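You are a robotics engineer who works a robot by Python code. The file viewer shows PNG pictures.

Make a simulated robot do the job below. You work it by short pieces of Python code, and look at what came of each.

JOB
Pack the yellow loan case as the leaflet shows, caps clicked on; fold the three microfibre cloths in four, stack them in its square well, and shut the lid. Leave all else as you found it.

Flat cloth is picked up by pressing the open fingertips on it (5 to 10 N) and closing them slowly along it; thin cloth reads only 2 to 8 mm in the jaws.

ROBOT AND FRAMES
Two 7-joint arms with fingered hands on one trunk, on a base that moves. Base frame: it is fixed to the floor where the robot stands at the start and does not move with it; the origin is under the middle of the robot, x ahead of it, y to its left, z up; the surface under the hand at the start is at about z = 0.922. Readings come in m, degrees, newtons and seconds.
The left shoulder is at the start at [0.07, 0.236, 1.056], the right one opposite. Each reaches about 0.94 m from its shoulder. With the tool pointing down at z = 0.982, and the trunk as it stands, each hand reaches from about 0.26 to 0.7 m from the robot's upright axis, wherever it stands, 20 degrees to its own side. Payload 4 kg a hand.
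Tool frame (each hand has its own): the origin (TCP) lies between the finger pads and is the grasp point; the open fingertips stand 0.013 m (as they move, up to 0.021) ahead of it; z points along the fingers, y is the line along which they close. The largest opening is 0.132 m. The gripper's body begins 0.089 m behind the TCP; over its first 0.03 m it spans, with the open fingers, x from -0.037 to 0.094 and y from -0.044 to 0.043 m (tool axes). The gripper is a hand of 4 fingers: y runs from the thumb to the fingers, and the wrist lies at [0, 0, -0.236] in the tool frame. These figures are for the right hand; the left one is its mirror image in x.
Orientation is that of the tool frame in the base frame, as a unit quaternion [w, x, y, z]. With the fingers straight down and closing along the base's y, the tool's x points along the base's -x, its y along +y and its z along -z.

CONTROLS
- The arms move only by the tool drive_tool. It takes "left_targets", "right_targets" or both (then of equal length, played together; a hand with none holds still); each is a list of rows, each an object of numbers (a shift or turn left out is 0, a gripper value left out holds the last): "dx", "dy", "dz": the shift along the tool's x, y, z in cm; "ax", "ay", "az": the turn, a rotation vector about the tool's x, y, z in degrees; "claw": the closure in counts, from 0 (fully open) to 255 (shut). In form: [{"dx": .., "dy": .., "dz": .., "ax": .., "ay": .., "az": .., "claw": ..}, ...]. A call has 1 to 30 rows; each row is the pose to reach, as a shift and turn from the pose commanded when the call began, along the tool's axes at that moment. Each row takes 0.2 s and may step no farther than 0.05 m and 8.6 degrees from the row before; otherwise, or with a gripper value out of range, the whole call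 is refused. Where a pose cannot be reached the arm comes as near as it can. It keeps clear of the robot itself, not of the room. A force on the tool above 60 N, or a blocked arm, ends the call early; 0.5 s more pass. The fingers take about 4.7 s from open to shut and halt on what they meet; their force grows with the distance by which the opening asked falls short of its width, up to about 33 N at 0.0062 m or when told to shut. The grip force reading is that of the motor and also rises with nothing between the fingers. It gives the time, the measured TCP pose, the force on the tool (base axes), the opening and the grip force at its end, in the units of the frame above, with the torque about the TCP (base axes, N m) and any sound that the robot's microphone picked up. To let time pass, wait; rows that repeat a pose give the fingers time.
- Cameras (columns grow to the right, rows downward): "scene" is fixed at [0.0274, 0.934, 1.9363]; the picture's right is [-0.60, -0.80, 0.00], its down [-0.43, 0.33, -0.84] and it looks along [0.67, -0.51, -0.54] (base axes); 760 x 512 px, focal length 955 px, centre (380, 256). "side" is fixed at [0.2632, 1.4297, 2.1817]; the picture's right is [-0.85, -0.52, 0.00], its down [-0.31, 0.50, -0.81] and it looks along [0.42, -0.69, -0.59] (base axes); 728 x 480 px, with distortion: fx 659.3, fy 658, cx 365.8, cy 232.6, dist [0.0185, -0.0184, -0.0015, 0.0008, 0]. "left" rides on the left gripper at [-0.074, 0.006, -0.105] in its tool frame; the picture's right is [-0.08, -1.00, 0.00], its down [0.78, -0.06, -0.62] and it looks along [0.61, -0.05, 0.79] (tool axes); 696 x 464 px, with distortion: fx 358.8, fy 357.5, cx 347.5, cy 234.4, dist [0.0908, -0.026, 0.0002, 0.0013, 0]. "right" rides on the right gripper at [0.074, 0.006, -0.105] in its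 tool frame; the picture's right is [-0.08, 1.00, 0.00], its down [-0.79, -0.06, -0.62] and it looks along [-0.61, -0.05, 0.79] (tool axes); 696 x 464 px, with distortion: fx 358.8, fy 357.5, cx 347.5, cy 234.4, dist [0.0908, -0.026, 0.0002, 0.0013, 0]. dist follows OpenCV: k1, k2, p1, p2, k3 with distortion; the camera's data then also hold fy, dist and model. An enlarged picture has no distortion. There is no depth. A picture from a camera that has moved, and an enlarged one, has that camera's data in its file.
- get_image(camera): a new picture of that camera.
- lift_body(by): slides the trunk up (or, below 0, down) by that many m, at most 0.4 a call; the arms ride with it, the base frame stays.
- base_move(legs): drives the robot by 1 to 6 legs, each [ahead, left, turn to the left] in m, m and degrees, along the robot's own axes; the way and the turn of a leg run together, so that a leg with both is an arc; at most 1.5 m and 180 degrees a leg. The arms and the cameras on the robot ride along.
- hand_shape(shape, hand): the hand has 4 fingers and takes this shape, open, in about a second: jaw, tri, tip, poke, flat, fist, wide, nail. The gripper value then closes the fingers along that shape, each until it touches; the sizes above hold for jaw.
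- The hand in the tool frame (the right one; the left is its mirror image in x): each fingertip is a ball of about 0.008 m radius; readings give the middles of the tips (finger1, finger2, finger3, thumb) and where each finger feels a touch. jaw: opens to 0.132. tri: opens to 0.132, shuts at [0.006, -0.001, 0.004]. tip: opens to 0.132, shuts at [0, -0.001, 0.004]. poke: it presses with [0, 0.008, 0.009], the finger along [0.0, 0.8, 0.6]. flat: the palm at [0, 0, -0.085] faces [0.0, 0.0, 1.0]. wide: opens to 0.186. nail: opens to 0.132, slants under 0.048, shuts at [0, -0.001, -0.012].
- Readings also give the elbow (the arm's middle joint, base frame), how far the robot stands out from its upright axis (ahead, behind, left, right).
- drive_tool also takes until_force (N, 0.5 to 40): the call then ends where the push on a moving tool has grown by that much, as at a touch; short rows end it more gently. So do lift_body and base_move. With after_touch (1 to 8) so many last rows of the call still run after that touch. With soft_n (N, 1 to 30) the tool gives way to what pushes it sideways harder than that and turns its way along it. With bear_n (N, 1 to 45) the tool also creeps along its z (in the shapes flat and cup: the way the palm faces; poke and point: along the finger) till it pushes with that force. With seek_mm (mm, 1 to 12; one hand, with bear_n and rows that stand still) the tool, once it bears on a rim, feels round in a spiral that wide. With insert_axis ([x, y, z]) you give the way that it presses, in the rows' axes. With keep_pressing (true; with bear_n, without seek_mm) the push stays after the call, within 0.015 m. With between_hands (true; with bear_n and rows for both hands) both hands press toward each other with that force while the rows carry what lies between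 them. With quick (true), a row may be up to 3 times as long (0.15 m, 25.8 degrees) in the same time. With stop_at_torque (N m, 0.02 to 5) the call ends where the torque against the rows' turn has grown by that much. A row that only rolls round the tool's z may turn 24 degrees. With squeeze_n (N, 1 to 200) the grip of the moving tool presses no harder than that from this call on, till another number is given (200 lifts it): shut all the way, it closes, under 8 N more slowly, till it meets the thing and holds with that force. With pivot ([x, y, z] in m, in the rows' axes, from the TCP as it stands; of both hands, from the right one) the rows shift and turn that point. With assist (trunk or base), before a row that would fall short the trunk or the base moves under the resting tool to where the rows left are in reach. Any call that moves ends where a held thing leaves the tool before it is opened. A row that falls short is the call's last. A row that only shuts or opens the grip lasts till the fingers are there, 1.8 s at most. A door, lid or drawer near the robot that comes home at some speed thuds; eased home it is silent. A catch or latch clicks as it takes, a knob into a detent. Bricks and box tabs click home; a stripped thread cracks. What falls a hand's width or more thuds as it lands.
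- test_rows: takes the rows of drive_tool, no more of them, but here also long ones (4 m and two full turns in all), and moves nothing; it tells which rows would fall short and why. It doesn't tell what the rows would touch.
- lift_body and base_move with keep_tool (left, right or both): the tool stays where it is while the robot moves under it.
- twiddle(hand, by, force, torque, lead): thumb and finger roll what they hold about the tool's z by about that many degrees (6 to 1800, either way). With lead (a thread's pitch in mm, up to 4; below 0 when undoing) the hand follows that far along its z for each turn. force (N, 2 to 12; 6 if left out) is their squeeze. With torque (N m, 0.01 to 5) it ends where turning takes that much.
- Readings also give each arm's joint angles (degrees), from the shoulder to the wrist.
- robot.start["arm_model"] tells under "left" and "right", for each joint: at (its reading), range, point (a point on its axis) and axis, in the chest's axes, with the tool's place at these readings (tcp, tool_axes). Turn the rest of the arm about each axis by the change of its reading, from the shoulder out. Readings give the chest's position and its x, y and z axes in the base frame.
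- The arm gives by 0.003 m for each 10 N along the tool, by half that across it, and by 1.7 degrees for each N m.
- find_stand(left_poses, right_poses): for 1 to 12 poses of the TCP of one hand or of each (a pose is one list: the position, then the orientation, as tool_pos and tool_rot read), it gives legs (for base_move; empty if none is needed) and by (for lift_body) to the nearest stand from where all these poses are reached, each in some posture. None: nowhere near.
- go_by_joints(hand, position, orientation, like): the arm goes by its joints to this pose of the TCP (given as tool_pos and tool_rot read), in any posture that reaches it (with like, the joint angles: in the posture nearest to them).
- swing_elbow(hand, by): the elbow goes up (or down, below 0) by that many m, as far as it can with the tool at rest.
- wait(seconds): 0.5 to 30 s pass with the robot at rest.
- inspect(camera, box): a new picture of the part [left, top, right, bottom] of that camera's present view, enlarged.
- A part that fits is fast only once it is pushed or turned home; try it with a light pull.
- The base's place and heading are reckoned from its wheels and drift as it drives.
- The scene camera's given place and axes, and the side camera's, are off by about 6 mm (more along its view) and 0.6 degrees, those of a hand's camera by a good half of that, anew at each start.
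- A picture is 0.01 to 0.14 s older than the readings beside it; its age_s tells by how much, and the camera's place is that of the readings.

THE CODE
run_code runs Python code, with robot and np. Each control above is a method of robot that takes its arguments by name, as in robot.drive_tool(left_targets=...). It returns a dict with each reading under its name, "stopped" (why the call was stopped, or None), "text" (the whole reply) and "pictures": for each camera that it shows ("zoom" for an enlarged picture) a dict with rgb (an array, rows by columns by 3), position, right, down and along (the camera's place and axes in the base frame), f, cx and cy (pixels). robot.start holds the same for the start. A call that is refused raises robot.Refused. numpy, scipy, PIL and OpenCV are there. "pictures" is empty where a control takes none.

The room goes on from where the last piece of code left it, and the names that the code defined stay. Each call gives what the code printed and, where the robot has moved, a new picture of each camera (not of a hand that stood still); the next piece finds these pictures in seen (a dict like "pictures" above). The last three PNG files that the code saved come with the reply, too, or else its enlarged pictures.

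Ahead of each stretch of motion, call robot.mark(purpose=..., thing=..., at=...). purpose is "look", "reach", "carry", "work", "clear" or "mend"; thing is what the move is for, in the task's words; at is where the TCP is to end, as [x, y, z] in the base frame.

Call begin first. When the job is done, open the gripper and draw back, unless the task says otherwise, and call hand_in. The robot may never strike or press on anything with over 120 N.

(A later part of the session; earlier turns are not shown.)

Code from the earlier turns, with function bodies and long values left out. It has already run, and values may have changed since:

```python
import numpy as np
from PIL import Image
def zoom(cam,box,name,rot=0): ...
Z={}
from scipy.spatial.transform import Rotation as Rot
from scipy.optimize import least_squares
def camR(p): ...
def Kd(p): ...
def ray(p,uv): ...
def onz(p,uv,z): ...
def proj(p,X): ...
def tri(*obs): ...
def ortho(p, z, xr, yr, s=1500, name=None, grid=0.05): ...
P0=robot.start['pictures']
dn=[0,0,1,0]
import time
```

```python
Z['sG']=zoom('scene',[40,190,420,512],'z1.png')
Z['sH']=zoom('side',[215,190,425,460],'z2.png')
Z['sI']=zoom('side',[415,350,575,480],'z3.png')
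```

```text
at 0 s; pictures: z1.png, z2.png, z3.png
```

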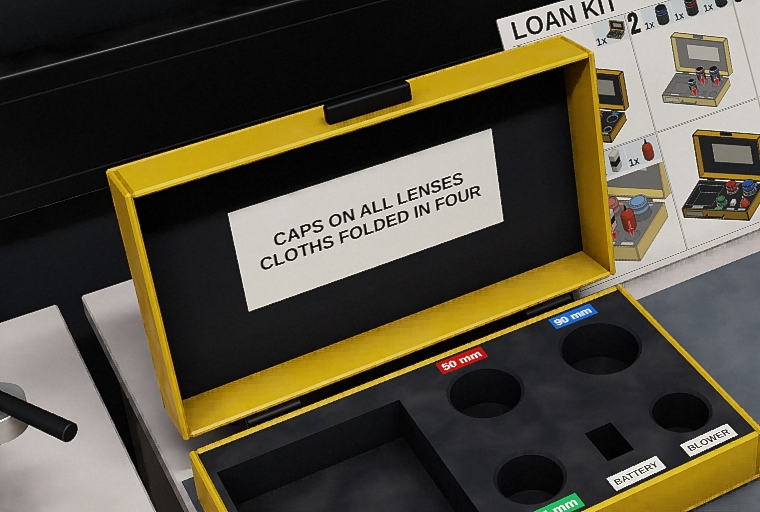

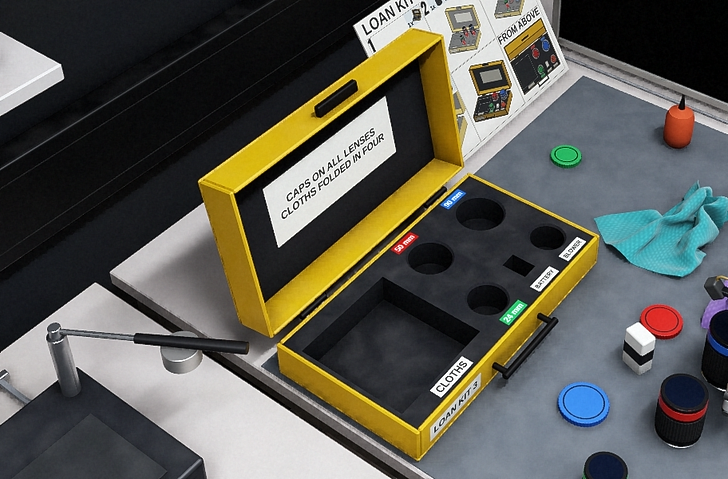

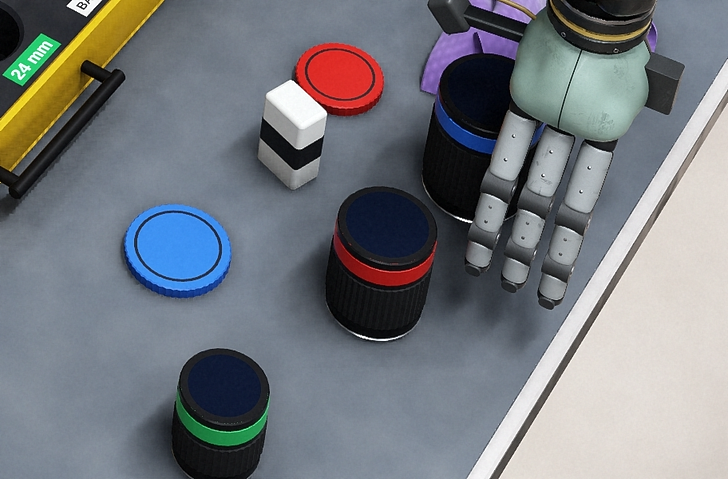

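```python
obs={
'matBR':[('sA',(411,99)),('sB',(200,80)),('sC',(56,296))],
'gcap':[('sA',(214,312)),('sB',(156.5,283)),('sC',(373.5,221)),('sD',(707,116)),('sE',(502,28)),('sF',(67,229))],
'btip':[('sA',(629,213)),('sB',(457,134)),('sC',(128,207))],
'tealtiny':[('sA',(586,495)),('sB',(496,349)),('sF',(23,41))],
'tealtop':[('sB',(227,448)),('sC',(553,101)),('sD',(688,318)),('sE',(564,174)),('sF',(220,125))],
'cBRt':[('sD',(357,86)),('sE',(280,71)),('sF',(295,341))],
'cFRt':[('sD',(627,361)),('sE',(577,213))],
'cFRb':[('sD',(621,447)),('sE',(572,272)),('sF',(354,74))],
'cBLt':[('sG',(189,453)),('sH',(277,344))],
'lidBL':[('sG',(187,440)),('sH',(272,338))],
'lidTLin':[('sG',(126,198)),('sH',(230,198))],
'lidTLout':[('sG',(107,172)),('sH',(198,181))],
'lidTRin':[('sG',(595,54)),('sH',(443,37))],
'lidTRout':[('sG',(562,36)),('sH',(411,29))],
'wellBR':[('sG',(400,400)),('sH',(385,276)),('sE',(85,306))],
'wellBL':[('sG',(216,472)),('sH',(302,353))],
}
for nm,a,b in [('bl',[(470,386),(560,347),(578,367),(489,408)],[(485,258),(527,215),(547,226),(506,269)]),
 ('ba',[(332,450),(426,407),(444,428),(351,472)],[(420,329),(465,282),(486,293),(441,340)]),
 ('bw',[(292,365),(341,344),(384,396),(336,416)],[(359,280),(380,256),(431,282),(409,305)]),
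 ('l90',[(224,151),(301,122),(316,139),(239,169)],[(216,142),(256,106),(275,115),(235,152)]),
 ('l50',[(13,234),(96,202),(110,220),(28,253)],[(104,245),(148,204),(167,214),(122,255)])]:
    for i in range(4): obs[nm+str(i)]=[('sD',a[i]),('sE',b[i])]
for i,(a,b) in enumerate(zip([(228,213),(491,129),(504,221),(248,312)],[(262,177),(386,96),(396,151),(279,248)])): obs['note%d'%i]=[('sG',a),('sH',b)]
obs['leafTL']=[('sG',(497,19)),('sH',(353,24))]
camof={'sA':'scene','sD':'scene','sG':'scene','sB':'side','sE':'side','sH':'side','sI':'side','sC':'right','sF':'right'}
def corr(p,c):
    q=dict(p); R=Rot.from_rotvec(c[3:]).as_matrix()
    q['position']=np.array(p['position'])+c[:3]
    for k in ['right','down','along']: q[k]=R@np.array(p[k])
    return q
names=list(obs)
X0=np.array([tri(*[(Z[z],uv) for z,uv in obs[n]])[0] for n in names])
cams=['scene','side','right']
fing=[([0.4518,0.4378,0.983],(476,268)),([0.4287,0.4383,0.983],(512,285)),([0.4061,0.4381,0.983],(549,301))]
def fun(x):
    C={c:x[6*i:6*i+6] for i,c in enumerate(cams)};X=x[18:].reshape(-1,3);r=[]
    PZ={z:corr(Z[z],C[camof[z]]) for z in camof}
    for n,Xi in zip(names,X):
        for z,uv in obs[n]: r+=list((proj(PZ[z],Xi)-uv)/1.2)
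    for c in cams:
        s=(0.006,0.0105) if c!='right' else (0.004,0.007)
        r+=list(C[c][:3]/s[0])+list(C[c][3:]/s[1])
    r.append((X[names.index('matBR'),2]-0.922)/0.002)
    zs=[X[i,2] for i,n in enumerate(names) if n[:2] in('bl','ba','l9','l5')]
    r+=list((np.array(zs)-np.mean(zs))/0.001)
    for Xf,uv in fing: r+=list((proj(PZ['sI'],Xf)-uv)/12)
    return np.array(r)
s=least_squares(fun,np.r_[np.zeros(18),X0.ravel()],loss='soft_l1')
CC={c:s.x[6*i:6*i+6] for i,c in enumerate(cams)}
for c in cams: print(c,CC[c][:3],np.degrees(CC[c][3:]))
PT=dict(zip(names,s.x[18:].reshape(-1,3)))
for n in names: print(n,PT[n],[np.round(proj(corr(Z[z],CC[camof[z]]),PT[n])-uv,1) for z,uv in obs[n]])
print(s.fun[-6:])
```

```text
scene [ 0.0037 -0.0018  0.0004] [-0.3779 -0.2595  0.1583]
side [ 0.0006 -0.0011  0.002 ] [-0.0802  0.0532 -0.0685]
right [ 0.0014 -0.0011  0.0002] [-0.0823 -0.1142 -0.0678]
matBR [ 0.952  -0.1922  0.9223] [array([-0.1, -0.3]), array([ 0. , -0.2]), array([ 0.1, -0.7])]
gcap [0.8718 0.0388 0.9319] [array([-0.1,  0.9]), array([0.2, 0.3]), array([-0.2,  2.8]), array([0.3, 0.1]), array([-0.1,  0.5]), array([-0.4,  1. ])]
btip [ 0.7313 -0.0992  1.0203] [array([0.3, 0. ]), array([-0.4, -0.4]), array([ 0.2, -0.3])]
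tealtiny [0.6523 0.0101 0.9539] [array([-0.2,  0.2]), array([0.3, 0. ]), array([-0.2,  0.4])]
tealtop [0.7678 0.1496 0.9249] [array([0.2, 0.1]), array([ 0. , -0.3]), array([-0.4, -0.3]), array([ 0.2, -0.1]), array([-0.1, -0. ])]
cBRt [0.9584 0.2151 0.982 ] [array([-0.4,  0.3]), array([ 0.2, -1. ]), array([ 0. , -0.4])]
cFRt [0.7221 0.2362 0.9817] [array([-0.1,  0.3]), array([-0. , -0.5])]
cFRb [0.7215 0.2358 0.9265] [array([ 0.6, -1.2]), array([-0.6,  1.3]), array([ 0.3, -0.5])]
cBLt [0.9974 0.6507 0.9835] [array([ 0.1, -0.5]), array([0.1, 0.9])]
lidBL [1.0083 0.6472 0.9874] [array([-0. ,  0.1]), array([-0. , -0.2])]
lidTLin [1.0504 0.6451 1.2192] [array([-0.2,  0.8]), array([-0. , -2.4])]
lidTLout [1.1081 0.6395 1.2111] [array([ 0.1, -0.5]), array([0. , 0.8])]
lidTRin [1.011  0.2062 1.2177] [array([-0.1,  0.5]), array([ 0.1, -0.9])]
lidTRout [1.0703 0.2017 1.2083] [array([-0.1,  0.4]), array([ 0. , -0.7])]
wellBR [0.9499 0.4701 0.9787] [array([ 0. , -0.2]), array([-2.3,  0.8]), array([ 0.5, -0.1])]
wellBL [0.9632 0.6418 0.9822] [array([-0.1,  0.7]), array([-0.1, -1.5])]
bl0 [0.7544 0.3044 0.9809] [array([ 0.2, -0.4]), array([-0.1,  0.7])]
bl1 [0.749  0.2543 0.9807] [array([-0.1, -0.3]), array([0.3, 0.3])]
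bl2 [0.7337 0.2564 0.9807] [array([-0.1,  0.1]), array([ 0.1, -0.3])]
bl3 [0.7385 0.3062 0.9808] [array([ 0.1, -0.5]), array([0. , 0.8])]
ba0 [0.761  0.3798 0.9806] [array([-0.2, -0.1]), array([ 0.3, -0. ])]
ba1 [0.756  0.3294 0.9809] [array([0.1, 0.2]), array([-0.2, -0.2])]
ba2 [0.7405 0.3311 0.981 ] [array([0.2, 0.5]), array([-0.5, -0.5])]
ba3 [0.7455 0.3809 0.9805] [array([-0.4, -0.1]), array([ 0.6, -0.1])]
bw0 [0.8134 0.3637 0.9822] [array([-0.1,  0.3]), array([-0. , -0.4])]
bw1 [0.8141 0.3344 0.978 ] [array([-0. ,  0.2]), array([-0. , -0.3])]
bw2 [0.7748 0.3392 0.9789] [array([ 0. , -0.3]), array([0. , 0.4])]
bw3 [0.7764 0.3658 0.9809] [array([ 0. , -0.2]), array([0. , 0.2])]
l900 [0.9585 0.3004 0.9809] [array([0.2, 0. ]), array([-0.3,  0.1])]
l901 [0.954  0.2549 0.9807] [array([-0.1, -0.3]), array([0.3, 0.3])]
l902 [0.9381 0.2567 0.9809] [array([ 0.2, -0.4]), array([-0.1,  0.6])]
l903 [0.9424 0.3023 0.981 ] [array([0.3, 0. ]), array([-0.3,  0.2])]
l500 [0.9691 0.4204 0.9809] [array([0. , 0.8]), array([-0.3, -0.9])]
l501 [0.965  0.3743 0.9808] [array([0. , 0.1]), array([-0. , -0.1])]
l502 [0.9494 0.376  0.9809] [array([0.2, 0.1]), array([-0.3,  0.1])]
l503 [0.954  0.4214 0.9805] [array([-0.6,  0.2]), array([ 0.6, -0.7])]
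note0 [1.0835 0.5514 1.145 ] [array([ 0.2, -1. ]), array([ 0. , 11.4])]
note1 [1.0548 0.296  1.1469] [array([ 0. , -0.1]), array([-0. ,  0.2])]
note2 [1.041  0.2945 1.0463] [array([ 0. , -0.2]), array([0. , 0.3])]
note3 [1.0611 0.5561 1.0495] [array([ 0. , -0.2]), array([0. , 0.3])]
leafTL [1.1728 0.2097 1.1844] [array([ 0.1, -0.3]), array([-0. ,  0.4])]
[-0.2093 -0.7226 -0.1776 -0.7257 -0.2219 -0.7251]
at 0 s; pictures: none, as the robot has not moved
```

```python
def cz(z): return corr(Z[z],CC[camof[z]])
def boost(name,g=0.55):
    im=np.array(Image.open(name)).astype(float)/255; Image.fromarray((im**g*255).astype(np.uint8)).save(name)
ortho(cz('sD'),0.9805,(0.71,0.99),(0.21,0.50),3000,'o1.png',0.02);boost('o1.png')
ortho(cz('sE'),0.9805,(0.71,0.99),(0.21,0.50),3000,'o2.png',0.02);boost('o2.png')
camof['c']='side'
ortho(cz('c'),0.9805,(0.71,1.02),(0.40,0.72),3000,'o3.png',0.02);boost('o3.png')
```

```text
at 0 s; pictures: o1.png, o2.png, o3.png
```

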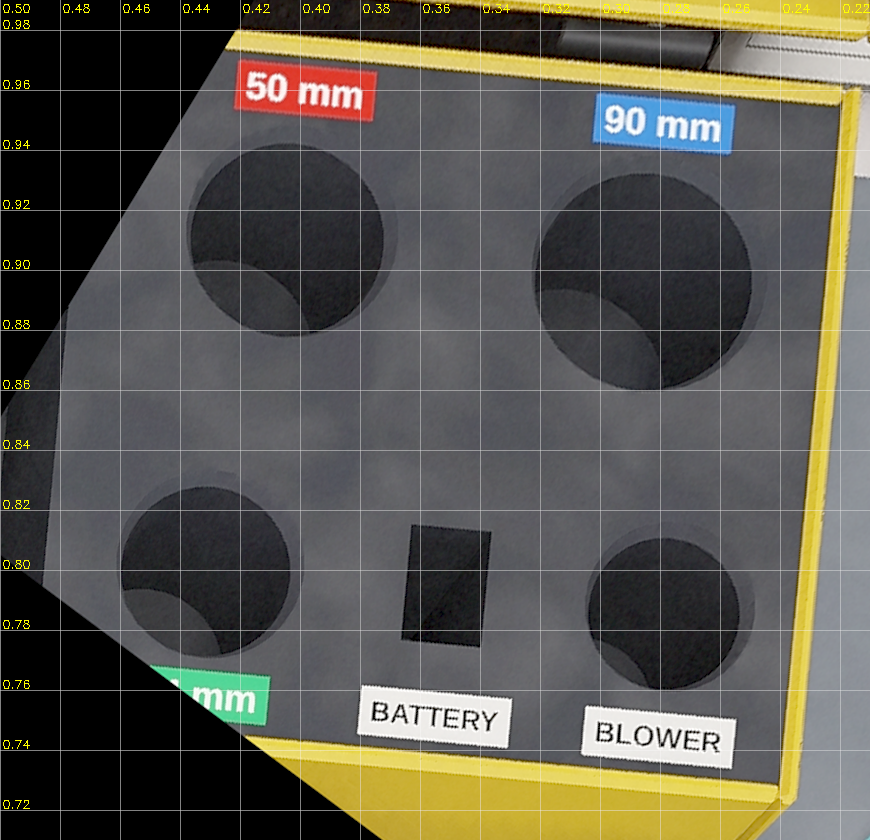

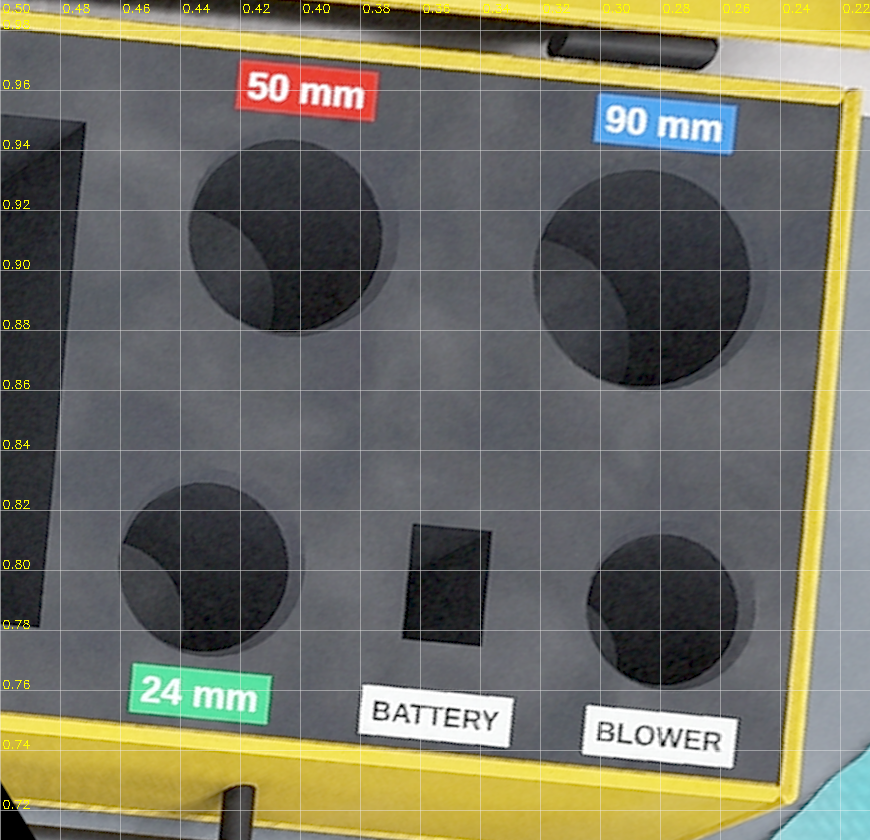

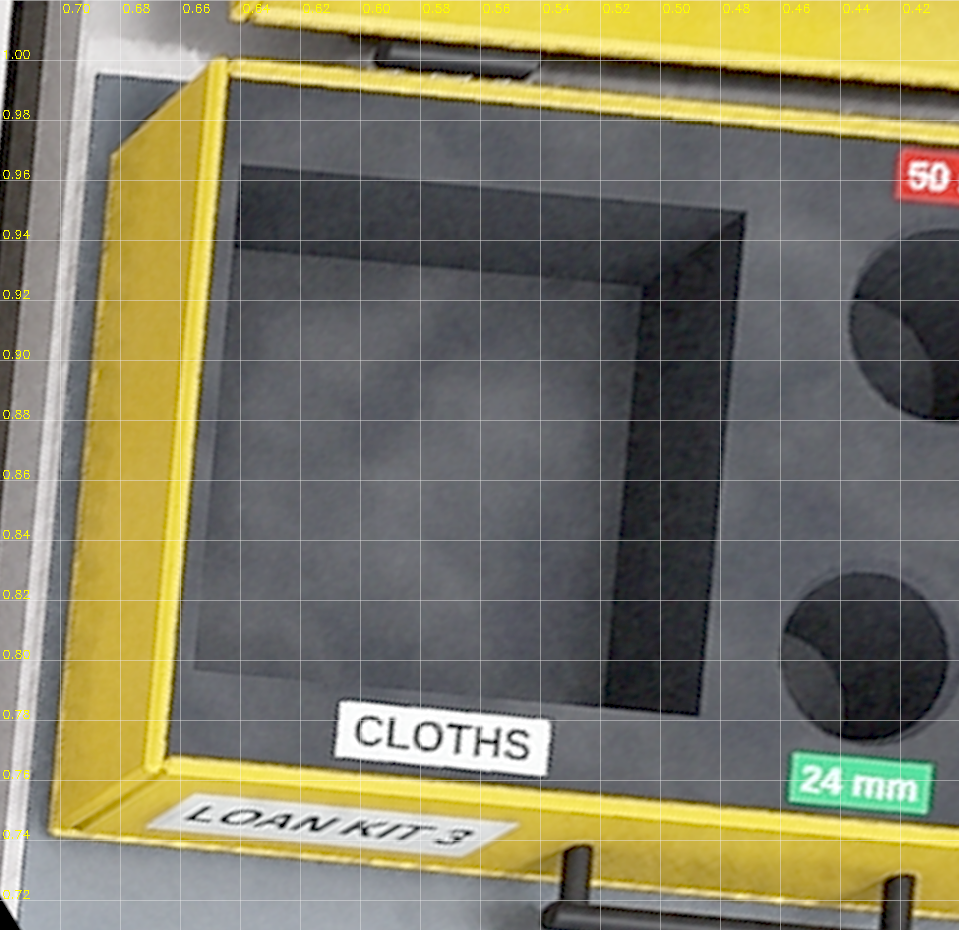

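```python
WELL={'blue':np.array([0.8987,0.2833]),'red':np.array([0.913,0.4023]),'green':np.array([0.8022,0.4295]),'blower':np.array([0.7882,0.2765]),'bat':np.array([0.7948,0.351]),'cloth':np.array([0.8735,0.5633])}
Z['sJ']=zoom('side',[455,355,575,445],'z1.png');camof['sJ']='side';boost('z1.png',0.7)
Z['sK']=zoom('side',[400,395,530,480],'z2.png');camof['sK']='side';boost('z2.png',0.7)
Z['sL']=zoom('right',[570,80,696,250],'z3.png');camof['sL']='right';boost('z3.png',0.7)
```

```text
at 0 s; pictures: z1.png, z2.png, z3.png
```

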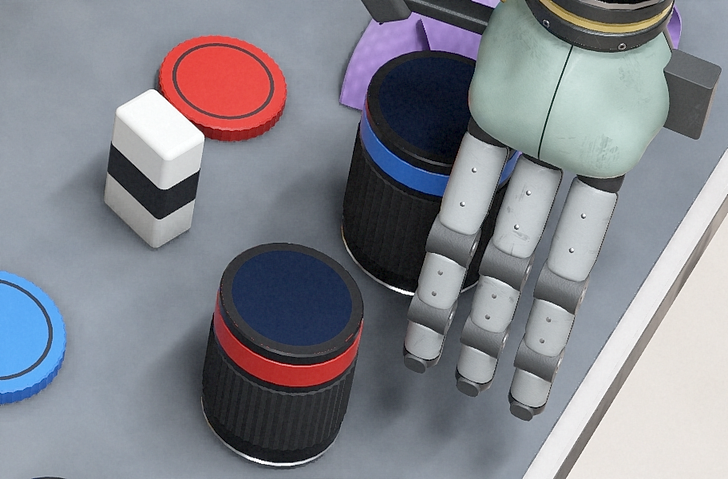

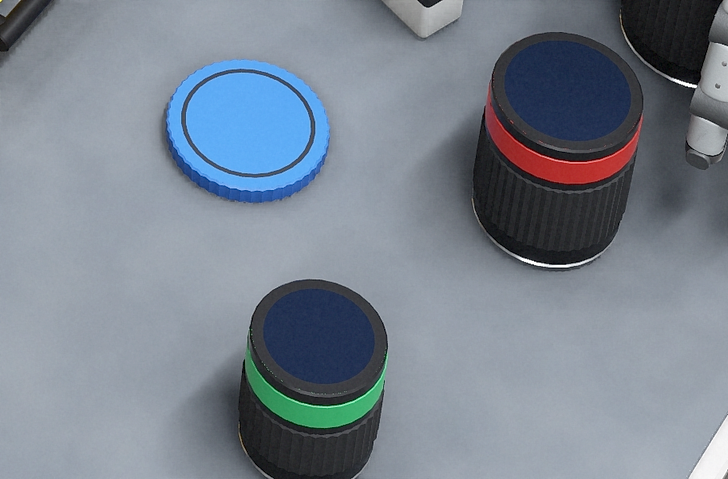

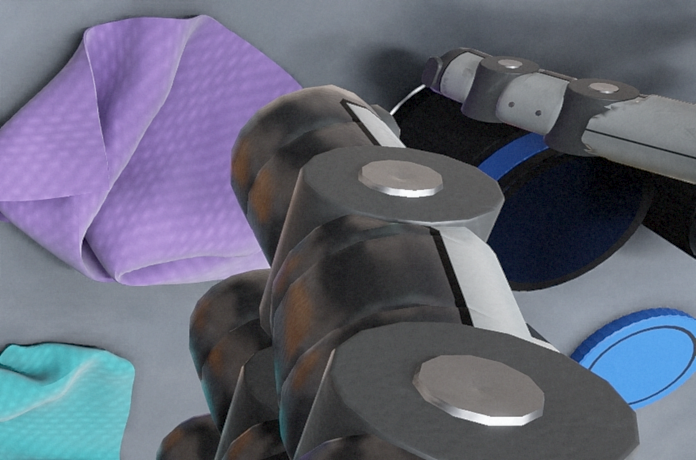

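```python
def circ_res(p,pts,x,y,z,r):
    X=onz(p,np.array(pts,float),z); return np.hypot(X[:,0]-x,X[:,1]-y)-r
def fitcyl(top,bot,x0,zb=0.922,dr=0.0):
    def f(v):
        r=[]
        for p,pts in top: r+=list(circ_res(p,pts,v[0],v[1],v[3],v[2]))
        for p,pts in bot: r+=list(circ_res(p,pts,v[0],v[1],zb,v[2]+dr))
        return np.array(r)*1000
    s=least_squares(f,x0); return s.x,np.round(s.fun,1)
def fitcirc(sets,x0,z=None):
    def f(v):
        return np.concatenate([circ_res(p,pts,v[0],v[1],v[3] if z is None else z,v[2]) for p,pts in sets])*1000
    s=least_squares(f,x0 if z is None else x0[:3]); return s.x,np.round(s.fun,1)
print('red',fitcyl([(cz('sJ'),[(220,290),(278,243),(363,310),(302,353),(240,253),(340,265)]),(cz('sK'),[(492,85),(555,32),(643,100),(578,151)])],[(cz('sK'),[(473,202),(500,248),(560,269),(600,254)]),(cz('sJ'),[(202,405),(280,469),(325,452)])],[0.51,0.45,0.03,1.0]))
print('green',fitcyl([(cz('sK'),[(250,328),(312,279),(387,343),(325,394),(270,292),(365,297)])],[(cz('sK'),[(238,420),(245,455),(268,478),(358,478),(376,440)])],[0.54,0.6,0.026,1.0]))
print('blue',fitcyl([(cz('sJ'),[(366,100),(380,68),(425,50),(465,56),(385,143),(440,166)]),(cz('sL'),[(520,291),(600,268),(655,200),(560,286)])],[(cz('sJ'),[(342,228),(360,268),(410,295),(470,289)]),(cz('sL'),[(392,108),(425,85)])],[0.5,0.33,0.034,1.02]))
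print('blue left cam',fitcirc([(P0['left'],[(356,100),(362,145),(400,195),(470,215),(560,195),(640,130),(688,50),(378,10)])],[0.5,0.33,0.034,1.02],z=1.018))
print('bcap',fitcirc([(cz('sK'),[(167,115),(242,60),(330,130),(255,191),(190,76),(305,82),(190,166),(312,171)])],[0.62,0.48,0.035,0.932],z=0.932))
print('bcap ring',fitcirc([(cz('sK'),[(183,118),(246,71),(313,128),(250,176)]),(cz('sL'),[(588,373),(660,328),(690,326)])],[0.62,0.48,0.035,0.932]))
print('rcap',fitcirc([(cz('sJ'),[(160,78),(215,36),(287,90),(228,129),(180,45),(262,52)])],[0.6,0.3,0.03,0.932],z=0.932))
print('gcap',fitcirc([(cz('sA'),[(164,310),(210,282),(264,315),(216,345)]),(cz('sB'),[(116,281),(155,259),(197,286),(158,309)])],[0.87,0.04,0.03,0.932],z=0.932))
# battery
p=cz('sJ')
print('bat bottom',onz(p,[(104,202),(155,250),(191,226)],0.922))
for z in (0.985,0.99,0.995,1.0): print(z,onz(p,[(115,108),(167,164),(206,137),(153,88)],z).round(4).tolist())
# well floors
for nm,pts,r in [('blue',[(283,228),(320,221),(360,230),(370,236)],0.036),('red',[(62,320),(108,308),(150,320)],0.0322),('green',[(152,483),(190,470),(228,483)],0.028),('blower',[(452,358),(475,352),(497,357)],0.025)]:
    s=least_squares(lambda v:circ_res(cz('sD'),pts,*WELL[nm],v[0],r)*1000,[0.95]); print(nm,s.x,s.fun)
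for z in (0.94,0.945,0.95): print(onz(cz('sE'),(85,354),z))
```

```text
red (array([0.5036, 0.4517, 0.0293, 0.9968]), array([ 0.3, -0.4,  0.3, -0.9,  0.3, -0.2,  0.4, -0.2,  0.4,  0.3, -0.1, -0.6, -0.1, -0.4, -0. ,  0.8,  0. ]))
green (array([0.5425, 0.598 , 0.0259, 0.9837]), array([ 0.1, -0.5, -0.5, -0.8, -0.3,  0.1,  0.6,  0.4, -0.3,  0.4,  0.9]))
blue (array([0.4827, 0.3327, 0.0329, 1.0129]), array([ 0.5, -0.1,  0.7,  0.9,  2.9,  1.2, -1.4,  1.1,  2.2, -0.4, -0.6, -2.7, -3.3, -0.6,  0.1, -0.7]))
blue left cam (array([0.4821, 0.336 , 0.0301]), array([-0.1,  0.4,  0.2, -0.5,  0.3, -0.1,  0.1, -0.2]))
bcap (array([0.6232, 0.4842, 0.0336]), array([ 0.3, -0.2,  0.1, -0.1, -0.2,  0.2,  0. , -0.1]))
bcap ring (array([0.6222, 0.4854, 0.0276, 0.9341]), array([ 0. , -0.1, -1.4, -1.3,  0.6, -0.4,  2.4]))
rcap (array([0.592 , 0.2965, 0.0292]), array([ 0.3,  0.1,  0.6, -0.4, -0.2, -0.5]))
gcap (array([0.8715, 0.0393, 0.0256]), array([-0.1, -0.3,  0.2, -0.4,  0.8, -0.4,  0.5, -0.1]))
bat bottom [[0.6128 0.3838 0.922 ]
 [0.5816 0.3972 0.922 ]
 [0.5731 0.3759 0.922 ]]
0.985 [[0.6136, 0.384, 0.985], [0.5806, 0.4018, 0.985], [0.572, 0.3784, 0.985], [0.6038, 0.3642, 0.985]]
0.99 [[0.6121, 0.3884, 0.99], [0.5792, 0.4061, 0.99], [0.5707, 0.3828, 0.99], [0.6024, 0.3686, 0.99]]
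0.995 [[0.6106, 0.3927, 0.995], [0.5779, 0.4104, 0.995], [0.5694, 0.3872, 0.995], [0.601, 0.373, 0.995]]
1.0 [[0.6092, 0.3971, 1.0], [0.5766, 0.4147, 1.0], [0.5681, 0.3916, 1.0], [0.5996, 0.3775, 1.0]]
blue [0.9348] [ 0.4367  0.1658 -0.2816 -0.4319]
red [0.9341] [ 2.249  -0.1038 -2.2209]
green [0.9337] [ 0.4186  0.946  -1.6871]
blower [0.9345] [-2.5998  0.8597  1.7917]
[0.9488 0.4744 0.94  ]
[0.946  0.4782 0.945 ]
[0.9433 0.4821 0.95  ]
at 0 s; pictures: none, as the robot has not moved
```

```python
Z['l2']=zoom('left',[440,300,696,464],'z1.png',180);boost('z1.png',0.7)
Z['s2']=zoom('side',[600,200,728,480],'z2.png')
for uv in [(622,405),(696,410),(660,407)]:
    v=ray(P0['left'],uv)[0]; print(uv,v, [P0['left']['position']+v*((x-P0['left']['position'][0])/v[0]) for x in (0.15,0.05,-0.1)])
print(proj(P0['side'],[[0.07,0.236,1.056],[0.07,0,1.056],[0.15,0,1.056],[0.2,0,1.056],[0.15,0,0.9],[0.07,-0.236,1.056],[0.1361, 0.453, 1.3202]]))
```

```text
(622, 405) [-0.6951 -0.6072 -0.3848] [array([0.15  , 0.062 , 0.8977]), array([ 0.05  , -0.0253,  0.8423]), array([-0.1   , -0.1564,  0.7593])]
(696, 410) [-0.6351 -0.6881 -0.3511] [array([ 0.15  , -0.0119,  0.8979]), array([ 0.05  , -0.1202,  0.8426]), array([-0.1   , -0.2828,  0.7597])]
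(660, 407) [-0.6632 -0.6517 -0.3681] [array([0.15  , 0.0236, 0.8971]), array([ 0.05  , -0.0747,  0.8416]), array([-0.1   , -0.2221,  0.7584])]
[[737.5819 407.5014]
 [751.0626 339.4345]
 [714.4952 327.0698]
 [692.4158 319.6014]
 [695.527  371.2148]
 [762.0464 284.1568]
 [729.2272 377.0852]]
at 0 s; pictures: z1.png, z2.png
```

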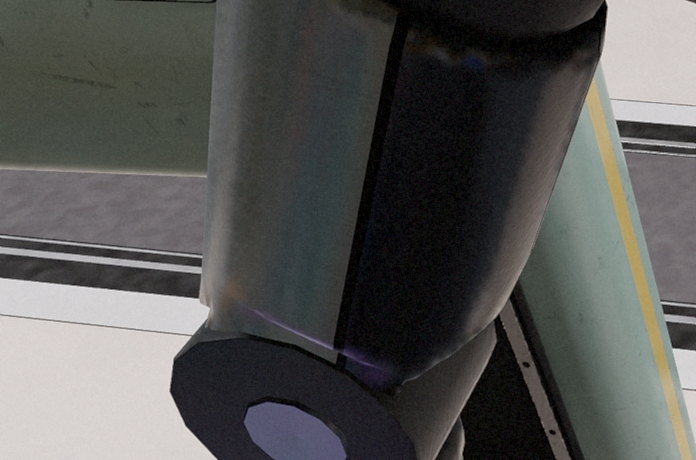

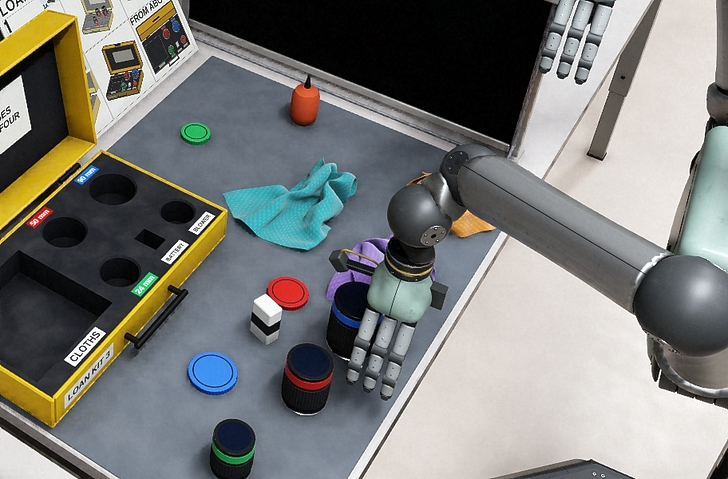

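```python
AM=robot.start['arm_model']
def fk(hand,q):
    m=AM[hand]; R=np.eye(3); t=np.zeros(3); pts=[]
    for i in range(7):
        a=np.array(m['axis'][i]);a=a/np.linalg.norm(a);p=np.array(m['point'][i])
        pts.append(R@p+t)
        Ri=Rot.from_rotvec(a*np.radians(q[i]-m['at'][i])).as_matrix()
        t=t+R@(p-Ri@p); R=R@Ri
    T=np.array(m['tool_axes']).T
    U,S,Vt=np.linalg.svd(T);T=U@Vt
    return R@np.array(m['tcp'])+t,R@T,np.array(pts)
def Rdown(yaw,tilt=0,roll=0):
    # yaw 0: tool x=-X,y=+Y ; tilt about tool y ; roll about tool x
    R0=np.diag([-1.,1,-1])
    return Rot.from_euler('z',yaw,degrees=True).as_matrix()@R0@Rot.from_euler('y',tilt,degrees=True).as_matrix()@Rot.from_euler('x',roll,degrees=True).as_matrix()
def quat(R):
    x,y,z,w=Rot.from_matrix(R).as_quat(); return [float(w),float(x),float(y),float(z)]
def q2R(q): return Rot.from_quat([q[1],q[2],q[3],q[0]]).as_matrix()
def ik(hand,pos,R,q0,base=(0,0,0),lift=0,w=0.02,elb=None):
    Rb=Rot.from_euler('z',base[2],degrees=True).as_matrix()
    c=np.array([base[0],base[1],1.0552+lift])+Rb@np.array([0.0038,0,0])
    pl=Rb.T@(np.array(pos)-c); Rl=Rb.T@R
    rg=np.array(AM[hand]['range']); q0=np.clip(np.array(q0,float),rg[:,0]+0.1,rg[:,1]-0.1)
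    def f(q):
        p,Rr,pts=fk(hand,q)
        r=np.r_[(p-pl)*1000,np.degrees(Rot.from_matrix(Rr@Rl.T).as_rotvec())*3,w*(q-q0)]
        if elb is not None: r=np.r_[r,(c+Rb@pts[3]-elb)*10]
        return r
    s=least_squares(f,q0,bounds=(rg[:,0],rg[:,1]))
    p,Rr,pts=fk(hand,s.x)
    return s.x,np.linalg.norm(s.fun[:3]),np.linalg.norm(s.fun[3:6])/3,(Rb@pts.T).T+c
qL=AM['left']['at'];qR=AM['right']['at']
print(fk('left',qL)[:2])
for yaw in (90,180,270):
  poses=[[0.4827,0.334,0.99],[0.5036,0.4517,0.975],[0.5425,0.598,0.965],[0.8987,0.2833,1.07],[0.913,0.4023,1.06],[0.8022,0.4295,1.04],[0.8987,0.2833,1.0],[0.913,0.4023,0.99]]
  r=robot.find_stand(left_poses=[p+quat(Rdown(yaw)) for p in poses]); print(yaw,r['text'] if r else r)
for base,lift in [((0.22,0.15,0),0.25),((0.22,0.15,0),0.3),((0.22,0.25,0),0.25),((0.25,0.25,0),0.3),((0.22,0.25,-15),0.25)]:
  print(base,lift)
  for p in poses:
    q,e,er,pts=ik('left',p,Rdown(180),[30,110,20,100,-60,60,30],base,lift)
    print('  ',p,np.round(q),round(e,1),round(er,1),pts[3].round(2))
```

```text
(array([ 0.424 ,  0.362 , -0.0645]), array([[-1.    ,  0.0013,  0.0064],
       [ 0.0013,  1.    , -0.003 ],
       [-0.0064, -0.003 , -1.    ]]))
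90 legs: [[0.3, 0.0, 0.0]]
by: 0.4
180 legs: [[0.3, 0.0, 0.0]]
by: 0.4
270 legs: [[0.3, 0.0, 0.0]]
by: 0.4
(0.22, 0.15, 0) 0.25
   [0.4827, 0.334, 0.99] [-66. 143.  59. 144. -66.   9. 101.] 22.1 10.0 [0.57 0.57 1.41]
   [0.5036, 0.4517, 0.975] [-66. 107.  57. 144. -79.   1.  69.] 11.8 5.2 [0.41 0.71 1.34]
   [0.5425, 0.598, 0.965] [  1. 108. -21. 130. -64.   2.  37.] 0.0 0.0 [0.32 0.72 1.4 ]
   [0.8987, 0.2833, 1.07] [-66. 147.  63.  88. -58.  17.  59.] 34.9 18.6 [0.58 0.55 1.42]
   [0.913, 0.4023, 1.06] [-66. 147.  56.  76. -63.  22.  45.] 19.9 11.4 [0.58 0.55 1.42]
   [0.8022, 0.4295, 1.04] [-57. 147.  43.  92. -61.  27.  54.] 0.0 0.0 [0.56 0.56 1.45]
   [0.8987, 0.2833, 1.0] [-66. 147.  51.  92. -44.  14.  63.] 46.0 20.3 [0.58 0.55 1.41]
   [0.913, 0.4023, 0.99] [-66. 147.  44.  81. -47.  20.  52.] 27.8 13.5 [0.58 0.55 1.41]
(0.22, 0.15, 0) 0.3
   [0.4827, 0.334, 0.99] [-66. 147.  45. 144. -54.  -4.  99.] 15.5 6.8 [0.58 0.55 1.46]
   [0.5036, 0.4517, 0.975] [ 73.  75. -90. 144. -84. -14.  68.] 3.4 1.3 [0.41 0.71 1.32]
   [0.5425, 0.598, 0.965] [ -7. 101. -18. 126. -63.  -5.  34.] 0.0 0.0 [0.33 0.73 1.41]
   [0.8987, 0.2833, 1.07] [-66. 147.  55.  91. -48.  15.  62.] 41.7 19.7 [0.58 0.55 1.46]
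   [0.913, 0.4023, 1.06] [-66. 147.  48.  80. -52.  21.  50.] 24.6 12.7 [0.58 0.55 1.46]
   [0.8022, 0.4295, 1.04] [-63. 147.  42.  91. -58.  22.  55.] 0.0 0.0 [0.57 0.56 1.48]
   [0.8987, 0.2833, 1.0] [-66. 147.  44.  95. -34.  11.  64.] 61.3 22.1 [0.58 0.56 1.46]
   [0.913, 0.4023, 0.99] [ 86.  15. -95.  30. -84.   3.  16.] 0.1 0.0 [0.63 0.44 1.33]
(0.22, 0.25, 0) 0.25
   [0.4827, 0.334, 0.99] [-66. 147.  63. 144. -55.   7. 107.] 23.0 11.8 [0.58 0.65 1.42]
   [0.5036, 0.4517, 0.975] [-66. 137.  55. 144. -66.   3.  95.] 14.8 6.6 [0.55 0.7  1.4 ]
   [0.5425, 0.598, 0.965] [-31. 119.   9. 140. -56.  -2.  60.] 0.0 0.0 [0.4  0.79 1.44]
   [0.8987, 0.2833, 1.07] [-66. 147.  63.  96. -46.  13.  69.] 61.9 28.1 [0.58 0.65 1.42]
   [0.913, 0.4023, 1.06] [-66. 147.  60.  86. -56.  17.  57.] 35.6 18.6 [0.58 0.65 1.42]
   [0.8022, 0.4295, 1.04] [-66. 147.  62.  96. -68.  18.  62.] 8.5 4.9 [0.58 0.65 1.42]
   [0.8987, 0.2833, 1.0] [-66. 147.  53.  99. -35.   9.  70.] 80.0 29.0 [0.58 0.65 1.41]
   [0.913, 0.4023, 0.99] [-66. 147.  49.  90. -41.  14.  61.] 48.0 20.5 [0.58 0.65 1.41]
(0.25, 0.25, 0) 0.3
   [0.4827, 0.334, 0.99] [-66. 147.  47. 144. -42.  -1.  99.] 36.2 16.7 [0.61 0.65 1.46]
   [0.5036, 0.4517, 0.975] [  82.   48. -102.  144.  -84.  -11.   96.] 16.1 6.5 [0.57 0.72 1.32]
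   [0.5425, 0.598, 0.965] [ 40.  82. -57. 140. -84. -16.  55.] 0.1 0.1 [0.38 0.83 1.31]
   [0.8987, 0.2833, 1.07] [-66. 147.  57. 101. -41.  10.  71.] 64.2 26.4 [0.61 0.65 1.47]
   [0.913, 0.4023, 1.06] [-66. 147.  53.  92. -49.  15.  61.] 34.6 16.7 [0.61 0.65 1.46]
   [0.8022, 0.4295, 1.04] [-66. 147.  54. 102. -60.  14.  67.] 8.0 4.3 [0.61 0.65 1.46]
   [0.8987, 0.2833, 1.0] [-66. 147.  47. 104. -30.   6.  72.] 89.0 27.9 [0.61 0.65 1.46]
   [0.913, 0.4023, 0.99] [-66. 147.  42.  95. -35.  11.  64.] 53.6 19.7 [0.61 0.66 1.46]
(0.22, 0.25, -15) 0.25
   [0.4827, 0.334, 0.99] [-66. 147.  59. 144. -60.  12. 121.] 29.1 13.5 [0.67 0.54 1.42]
   [0.5036, 0.4517, 0.975] [-66. 114.  51. 144. -73.   8.  89.] 34.1 15.5 [0.58 0.71 1.36]
   [0.5425, 0.598, 0.965] [ 85. 109. -94. 144. -84.  -4.  50.] 5.0 2.1 [0.36 0.81 1.31]
   [0.8987, 0.2833, 1.07] [-66. 147.  62.  84. -69.  20.  66.] 14.9 8.7 [0.67 0.54 1.42]
   [0.913, 0.4023, 1.06] [-64. 147.  51.  73. -73.  28.  51.] 0.0 0.0 [0.67 0.55 1.42]
   [0.8022, 0.4295, 1.04] [-43. 142.  26. 108. -51.  25.  73.] 0.0 0.0 [0.61 0.6  1.49]
   [0.8987, 0.2833, 1.0] [-66. 147.  51.  89. -54.  18.  72.] 20.9 10.7 [0.67 0.55 1.41]
   [0.913, 0.4023, 0.99] [-66. 147.  42.  78. -58.  26.  59.] 2.7 1.5 [0.67 0.55 1.41]
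at 0 s; pictures: scene, side
```

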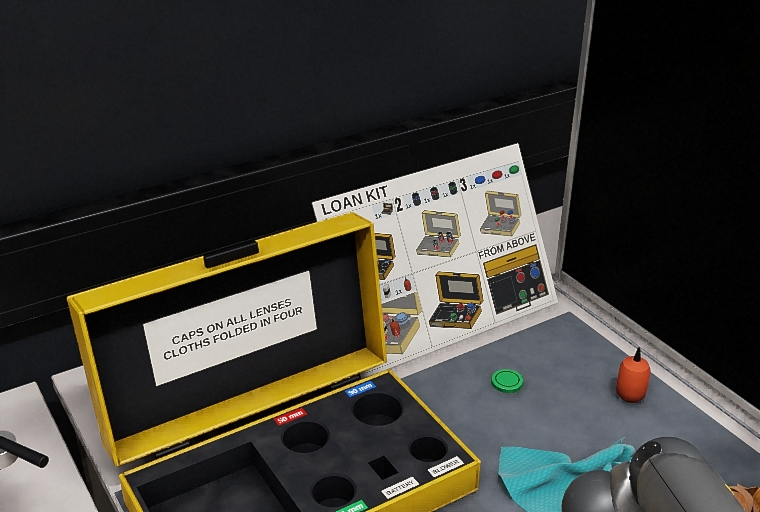

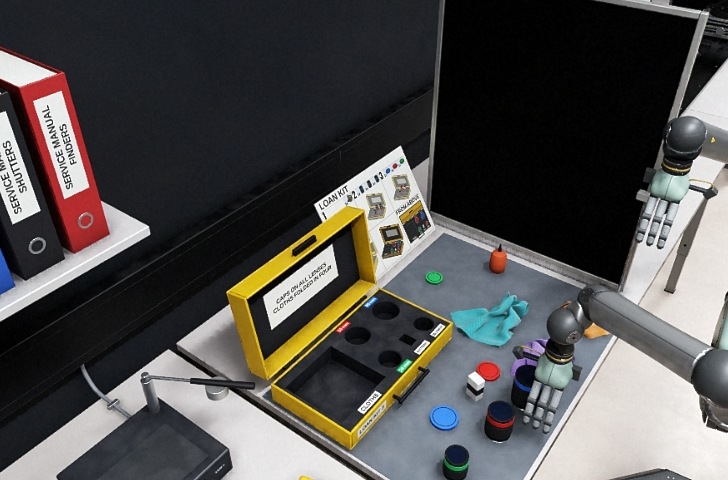

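```python
PS=corr(P0['side'],CC['side']);PC=corr(P0['scene'],CC['scene']);PR=corr(P0['right'],CC['right'])
print('part front bottom',tri((PS,(620,288)),(PR,(199,94))), 'back bottom',onz(PS,(431,214),0.93),onz(PC,(561,274),0.93))
fb=tri((PS,(620,288)),(PR,(199,94)))[0]
for z in (1.4,1.5,1.55,1.6,1.7): print(z,proj(PS,[fb[0],fb[1],z]))
for z in (1.2,1.3,1.4): print('shelf',z,onz(PS,[(150,226),(108,200),(0,310)],z).round(2).tolist())
print('lamp',tri((PS,(253,386)),(PC,(42,462))))
rng=np.random.default_rng(0)
def margin(hand,q):
    rg=np.array(AM[hand]['range']); return np.minimum(q-rg[:,0],rg[:,1]-q)
def ikbest(hand,pos,R,base,lift,seeds=None):
    sg=1
    seeds=seeds or [[90,30,-90,70,-60,20,0],[60,50,-70,110,-60,-20,40],[110,20,-120,60,-40,50,0],[40,20,-30,70,-30,-60,0]]
    out=[]
    for s0 in seeds:
        s0=np.array(s0,float)
        if hand=='right': s0=s0*np.array([1,1,1,1,-1,1,-1])
        q,e,er,pts=ik(hand,pos,R,s0,base,lift)
        if e<1 and er<0.5: out.append((margin(hand,q).min(),q,pts))
    out.sort(key=lambda a:-a[0]); return out
for base,lift in [((0.22,0.28,0),0.3),((0.22,0.28,0),0.38)]:
  print(base,lift)
  for h,p,yaw in [('right',[0.4827,0.334,0.99],0),('left',[0.4827,0.334,0.99],180),('left',[0.5036,0.4517,0.975],180),('left',[0.5425,0.598,0.965],180),('right',[0.8987,0.2833,1.0],0),('left',[0.8987,0.2833,1.0],180),('left',[0.913,0.4023,0.99],180),('right',[0.8022,0.4295,1.0],0),('right',[0.8715,0.039,0.935],0),('right',[0.731,-0.099,0.97],0)]:
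    o=ikbest(h,p,Rdown(yaw),base,lift)
    print('  ',h,p,[(round(m),np.round(q).astype(int).tolist(),pts[3].round(2).tolist()) for m,q,pts in o[:2]])
```

```text
part front bottom (array([ 0.3906, -0.1903,  0.9369]), array([0.0008, 0.0008])) back bottom [ 1.0315 -0.2559  0.93  ] [ 1.0401 -0.2596  0.93  ]
1.4 [663.3174 145.7596]
1.5 [674.6417 108.4468]
1.55 [680.6348  88.7083]
1.6 [686.8643  68.1921]
1.7 [700.0824  24.6408]
shelf 1.2 [[1.46, 0.53, 1.2], [1.65, 0.51, 1.2], [1.5, 0.93, 1.2]]
shelf 1.3 [[1.34, 0.63, 1.3], [1.51, 0.6, 1.3], [1.37, 0.98, 1.3]]
shelf 1.4 [[1.22, 0.72, 1.4], [1.37, 0.69, 1.4], [1.25, 1.03, 1.4]]
lamp (array([0.9544, 0.7512, 1.1014]), array([0.0007, 0.0007]))
(0.22, 0.28, 0) 0.3
   right [0.4827, 0.334, 0.99] [(1, [130, -22, -125, 127, -29, 6, 139], [0.54, 0.19, 1.54])]
   left [0.4827, 0.334, 0.99] [(4, [91, 13, -104, 140, -80, -10, 126], [0.64, 0.56, 1.36]), (3, [111, 5, -121, 141, -56, -7, 128], [0.62, 0.52, 1.47])]
   left [0.5036, 0.4517, 0.975] []
   left [0.5425, 0.598, 0.965] [(5, [84, 74, -102, 137, -79, -14, 62], [0.41, 0.84, 1.34]), (2, [119, 66, -145, 138, -63, -12, 63], [0.44, 0.82, 1.41])]
   right [0.8987, 0.2833, 1.0] [(6, [53, -17, -19, 49, 22, -105, -86], [0.57, 0.16, 1.18]), (6, [52, -17, -10, 51, -10, -105, -61], [0.57, 0.15, 1.18])]
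   left [0.8987, 0.2833, 1.0] [(7, [95, -16, -140, 31, -62, 45, 57], [0.62, 0.4, 1.36]), (6, [96, -16, -141, 33, -60, 46, 59], [0.62, 0.4, 1.37])]
   left [0.913, 0.4023, 0.99] [(16, [96, 0, -131, 41, -65, 34, 46], [0.64, 0.49, 1.37]), (8, [91, -1, -117, 30, -76, 23, 34], [0.64, 0.48, 1.35])]
   right [0.8022, 0.4295, 1.0] []
   right [0.8715, 0.039, 0.935] [(7, [36, -1, 5, 71, -13, -108, -81], [0.52, 0.05, 1.09]), (6, [82, 24, -96, 53, -78, 0, 30], [0.62, -0.07, 1.31])]
   right [0.731, -0.099, 0.97] [(4, [86, 60, -97, 96, -80, -3, 36], [0.49, -0.24, 1.34]), (0, [117, 48, -147, 100, -52, 12, 47], [0.52, -0.2, 1.44])]
(0.22, 0.28, 0) 0.38
   right [0.4827, 0.334, 0.99] [(0, [111, -23, -131, 119, -37, -3, 133], [0.59, 0.2, 1.53])]
   left [0.4827, 0.334, 0.99] [(12, [96, 4, -127, 132, -57, -19, 120], [0.64, 0.52, 1.45]), (4, [78, 14, -110, 131, -80, -23, 117], [0.63, 0.57, 1.36])]
   left [0.5036, 0.4517, 0.975] [(8, [76, 41, -112, 136, -75, -29, 93], [0.56, 0.72, 1.36]), (7, [97, 28, -138, 137, -52, -25, 96], [0.61, 0.66, 1.45])]
   left [0.5425, 0.598, 0.965] [(16, [74, 71, -108, 128, -66, -24, 53], [0.43, 0.83, 1.39]), (9, [51, 71, -80, 127, -75, -26, 52], [0.4, 0.83, 1.35])]
   right [0.8987, 0.2833, 1.0] [(7, [51, -16, -12, 40, -14, -93, -56], [0.57, 0.14, 1.25]), (5, [50, -18, -15, 40, 15, -93, -81], [0.56, 0.16, 1.25])]
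   left [0.8987, 0.2833, 1.0] [(10, [57, -13, -10, 30, -43, -88, -30], [0.59, 0.43, 1.28])]
   left [0.913, 0.4023, 0.99] [(20, [57, -3, -6, 31, -58, -86, -27], [0.6, 0.5, 1.27]), (13, [84, -5, -134, 25, -62, 35, 42], [0.63, 0.46, 1.38])]
   right [0.8022, 0.4295, 1.0] []
   right [0.8715, 0.039, 0.935] [(19, [35, 1, 5, 60, -24, -96, -71], [0.52, 0.04, 1.17]), (9, [71, 19, -85, 39, -75, -10, 18], [0.61, -0.04, 1.33])]
   right [0.731, -0.099, 0.97] [(13, [76, 57, -97, 89, -71, -7, 32], [0.5, -0.23, 1.38]), (4, [14, 3, 20, 97, -7, -111, -104], [0.41, 0.02, 1.11])]
at 0 s; pictures: none, as the robot has not moved
```

```python
_M={}
for h in AM:
    m=AM[h]; ax=np.array(m['axis']);ax/=np.linalg.norm(ax,axis=1,keepdims=True)
    T=np.array(m['tool_axes']).T;U,S,Vt=np.linalg.svd(T)
    Ks=[np.array([[0,-a[2],a[1]],[a[2],0,-a[0]],[-a[1],a[0],0]]) for a in ax]
    _M[h]=(ax,np.array(m['point']),np.array(m['at']),np.array(m['tcp']),U@Vt,Ks,[K@K for K in Ks],np.array(m['range']))
I3=np.eye(3)
def fkJ(h,q):
    ax,pt,at,tcp,T,Ks,K2,rg=_M[h];R=I3;t=np.zeros(3);P=np.empty((7,3));A=np.empty((7,3))
    d=np.radians(q-at);s=np.sin(d);c=1-np.cos(d)
    for i in range(7):
        P[i]=R@pt[i]+t;A[i]=R@ax[i]
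        Rn=R@(I3+s[i]*Ks[i]+c[i]*K2[i]);t=P[i]-Rn@pt[i];R=Rn
    p=R@tcp+t
    return p,R@T,P,np.r_[np.cross(A,p-P).T,A.T*0.3]
def rvec(R):
    v=np.array([R[2,1]-R[1,2],R[0,2]-R[2,0],R[1,0]-R[0,1]])/2;n=np.linalg.norm(v);c=(np.trace(R)-1)/2
    return v*(np.arctan2(n,c)/n) if n>1e-9 else v
def fik(h,pos,R,q0,base=(0,0,0),lift=0,it=60,k=1.0):
    Rb=Rot.from_euler('z',base[2],degrees=True).as_matrix();c=np.array([base[0],base[1],1.0552+lift])+Rb@np.array([0.0038,0,0])
    pl=Rb.T@(np.array(pos)-c);Rl=Rb.T@R;rg=_M[h][7];q=np.array(q0,float)
    for i in range(it):
        p,Rr,P,J=fkJ(h,q);e=np.r_[pl-p,rvec(Rl@Rr.T)*0.3]
        n=np.linalg.norm(e)
        if n>0.08:e=e*0.08/n
        g=np.exp(-(q-rg[:,0])/8)-np.exp(-(rg[:,1]-q)/8)
        Jp=J.T@np.linalg.inv(J@J.T+2e-4*np.eye(6))
        dq=Jp@e
        if i<it-8: dq=dq+(np.eye(7)-Jp@J)@np.clip(g*0.15*k,-0.15,0.15)
        q=q+np.degrees(dq)
    p,Rr,P,J=fkJ(h,q)
    err=np.linalg.norm(np.r_[pl-p,rvec(Rl@Rr.T)*0.3])
    return q,err,(Rb@P.T).T+c
def bestm(h,pos,R,base,lift,seeds):
    b=(-99,None,None)
    for s in seeds:
        q,e,P=fik(h,pos,R,s,base,lift)
        m=margin(h,q).min() if e<0.002 else -50-e*100
        if m>b[0]: b=(m,q,P)
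    return b
tasks={'bl':[0.4827,0.334,1.0],'bl^':[0.4827,0.334,1.08],'rl':[0.5036,0.4517,0.99],'rl^':[0.5036,0.4517,1.07],'gl':[0.5425,0.598,0.99],'bw':[0.8987,0.2833,1.01],'rw':[0.913,0.4023,1.0],'gc':[0.8715,0.039,0.943],'blo':[0.731,-0.099,0.99]}
res=[];t0=time.time()
for hd in (-15,-25,-35):
  for sx in (0.29,0.32):
    for sy in (0.24,0.30,0.36):
      Rb=Rot.from_euler('z',hd,degrees=True).as_matrix();b=np.array([sx,sy,0])-Rb@np.array([0.0714,0.2343,0])
      for lift in (0.3,0.38):
        ms=[bestm('left',p,Rdown(140),(b[0],b[1],hd),lift,[[85,20,-110,80,-60,0,40]])[0] for p in tasks.values()]
        res.append((min(ms),hd,b[:2].round(3),lift,np.round(ms)))
res.sort(key=lambda a:-a[0])
print(list(tasks),time.time()-t0)
for r in res[:14]: print(r)
```

```text
['bl', 'bl^', 'rl', 'rl^', 'gl', 'bw', 'rw', 'gc', 'blo'] 2.499847650527954
(np.float64(-5.8054978028675635), -35, array([0.097, 0.089]), 0.38, array([ 3., -6., 18., 10., 21., 19., 10., 21., 21.]))
(np.float64(-5.831170650822003), -25, array([0.126, 0.058]), 0.38, array([ 3., -6., 18., 10., 26., 20.,  8., 19., 21.]))
(np.float64(-5.871841158708435), -15, array([0.16 , 0.032]), 0.38, array([ 4., -6., 18., 11., 22., 20.,  6., 18., 21.]))
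(np.float64(-9.143501654791834), -35, array([0.097, 0.149]), 0.38, array([ 1., -9., 12.,  3., 22., 20., 20., -3., 20.]))
(np.float64(-9.21221074548464), -15, array([0.16 , 0.092]), 0.38, array([ 1., -9., 12.,  4., 21., 20., 18., -7., 14.]))
(np.float64(-9.286170574998323), -25, array([0.126, 0.118]), 0.38, array([ 1., -9., 12.,  3., 25., 20., 19., -5., 20.]))
(np.float64(-10.205457440287176), -35, array([0.127, 0.089]), 0.38, array([ -0., -10.,  14.,   6.,  18.,  19.,  21.,  24.,  21.]))
(np.float64(-10.319071534377713), -25, array([0.156, 0.058]), 0.38, array([ -0., -10.,  15.,   7.,  25.,  20.,  21.,  24.,  22.]))
(np.float64(-10.498854579607297), -15, array([0.19 , 0.032]), 0.38, array([ -0., -10.,  15.,   7.,  24.,  21.,  21.,  23.,  21.]))
(np.float64(-11.147418636611945), -35, array([0.097, 0.089]), 0.3, array([ -6., -11.,  10.,   6.,  15.,  12.,  12.,  19.,  19.]))
(np.float64(-11.246104982003459), -25, array([0.126, 0.058]), 0.3, array([ -6., -11.,  10.,   6.,  21.,  14.,  12.,  19.,  20.]))
(np.float64(-11.92225238772312), -15, array([0.16 , 0.032]), 0.3, array([ -6., -12.,  11.,   6.,  17.,  15.,  12.,  19.,  20.]))
(np.float64(-14.138767674588081), -35, array([0.127, 0.149]), 0.38, array([ -3., -14.,   8.,  -1.,  18.,  20.,  20.,  23.,  21.]))
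(np.float64(-14.15894280699007), -15, array([0.19 , 0.152]), 0.38, array([ -3., -14.,   4.,  -6.,  22.,  21.,  21.,  -9.,   1.]))
at 0 s; pictures: none, as the robot has not moved
```

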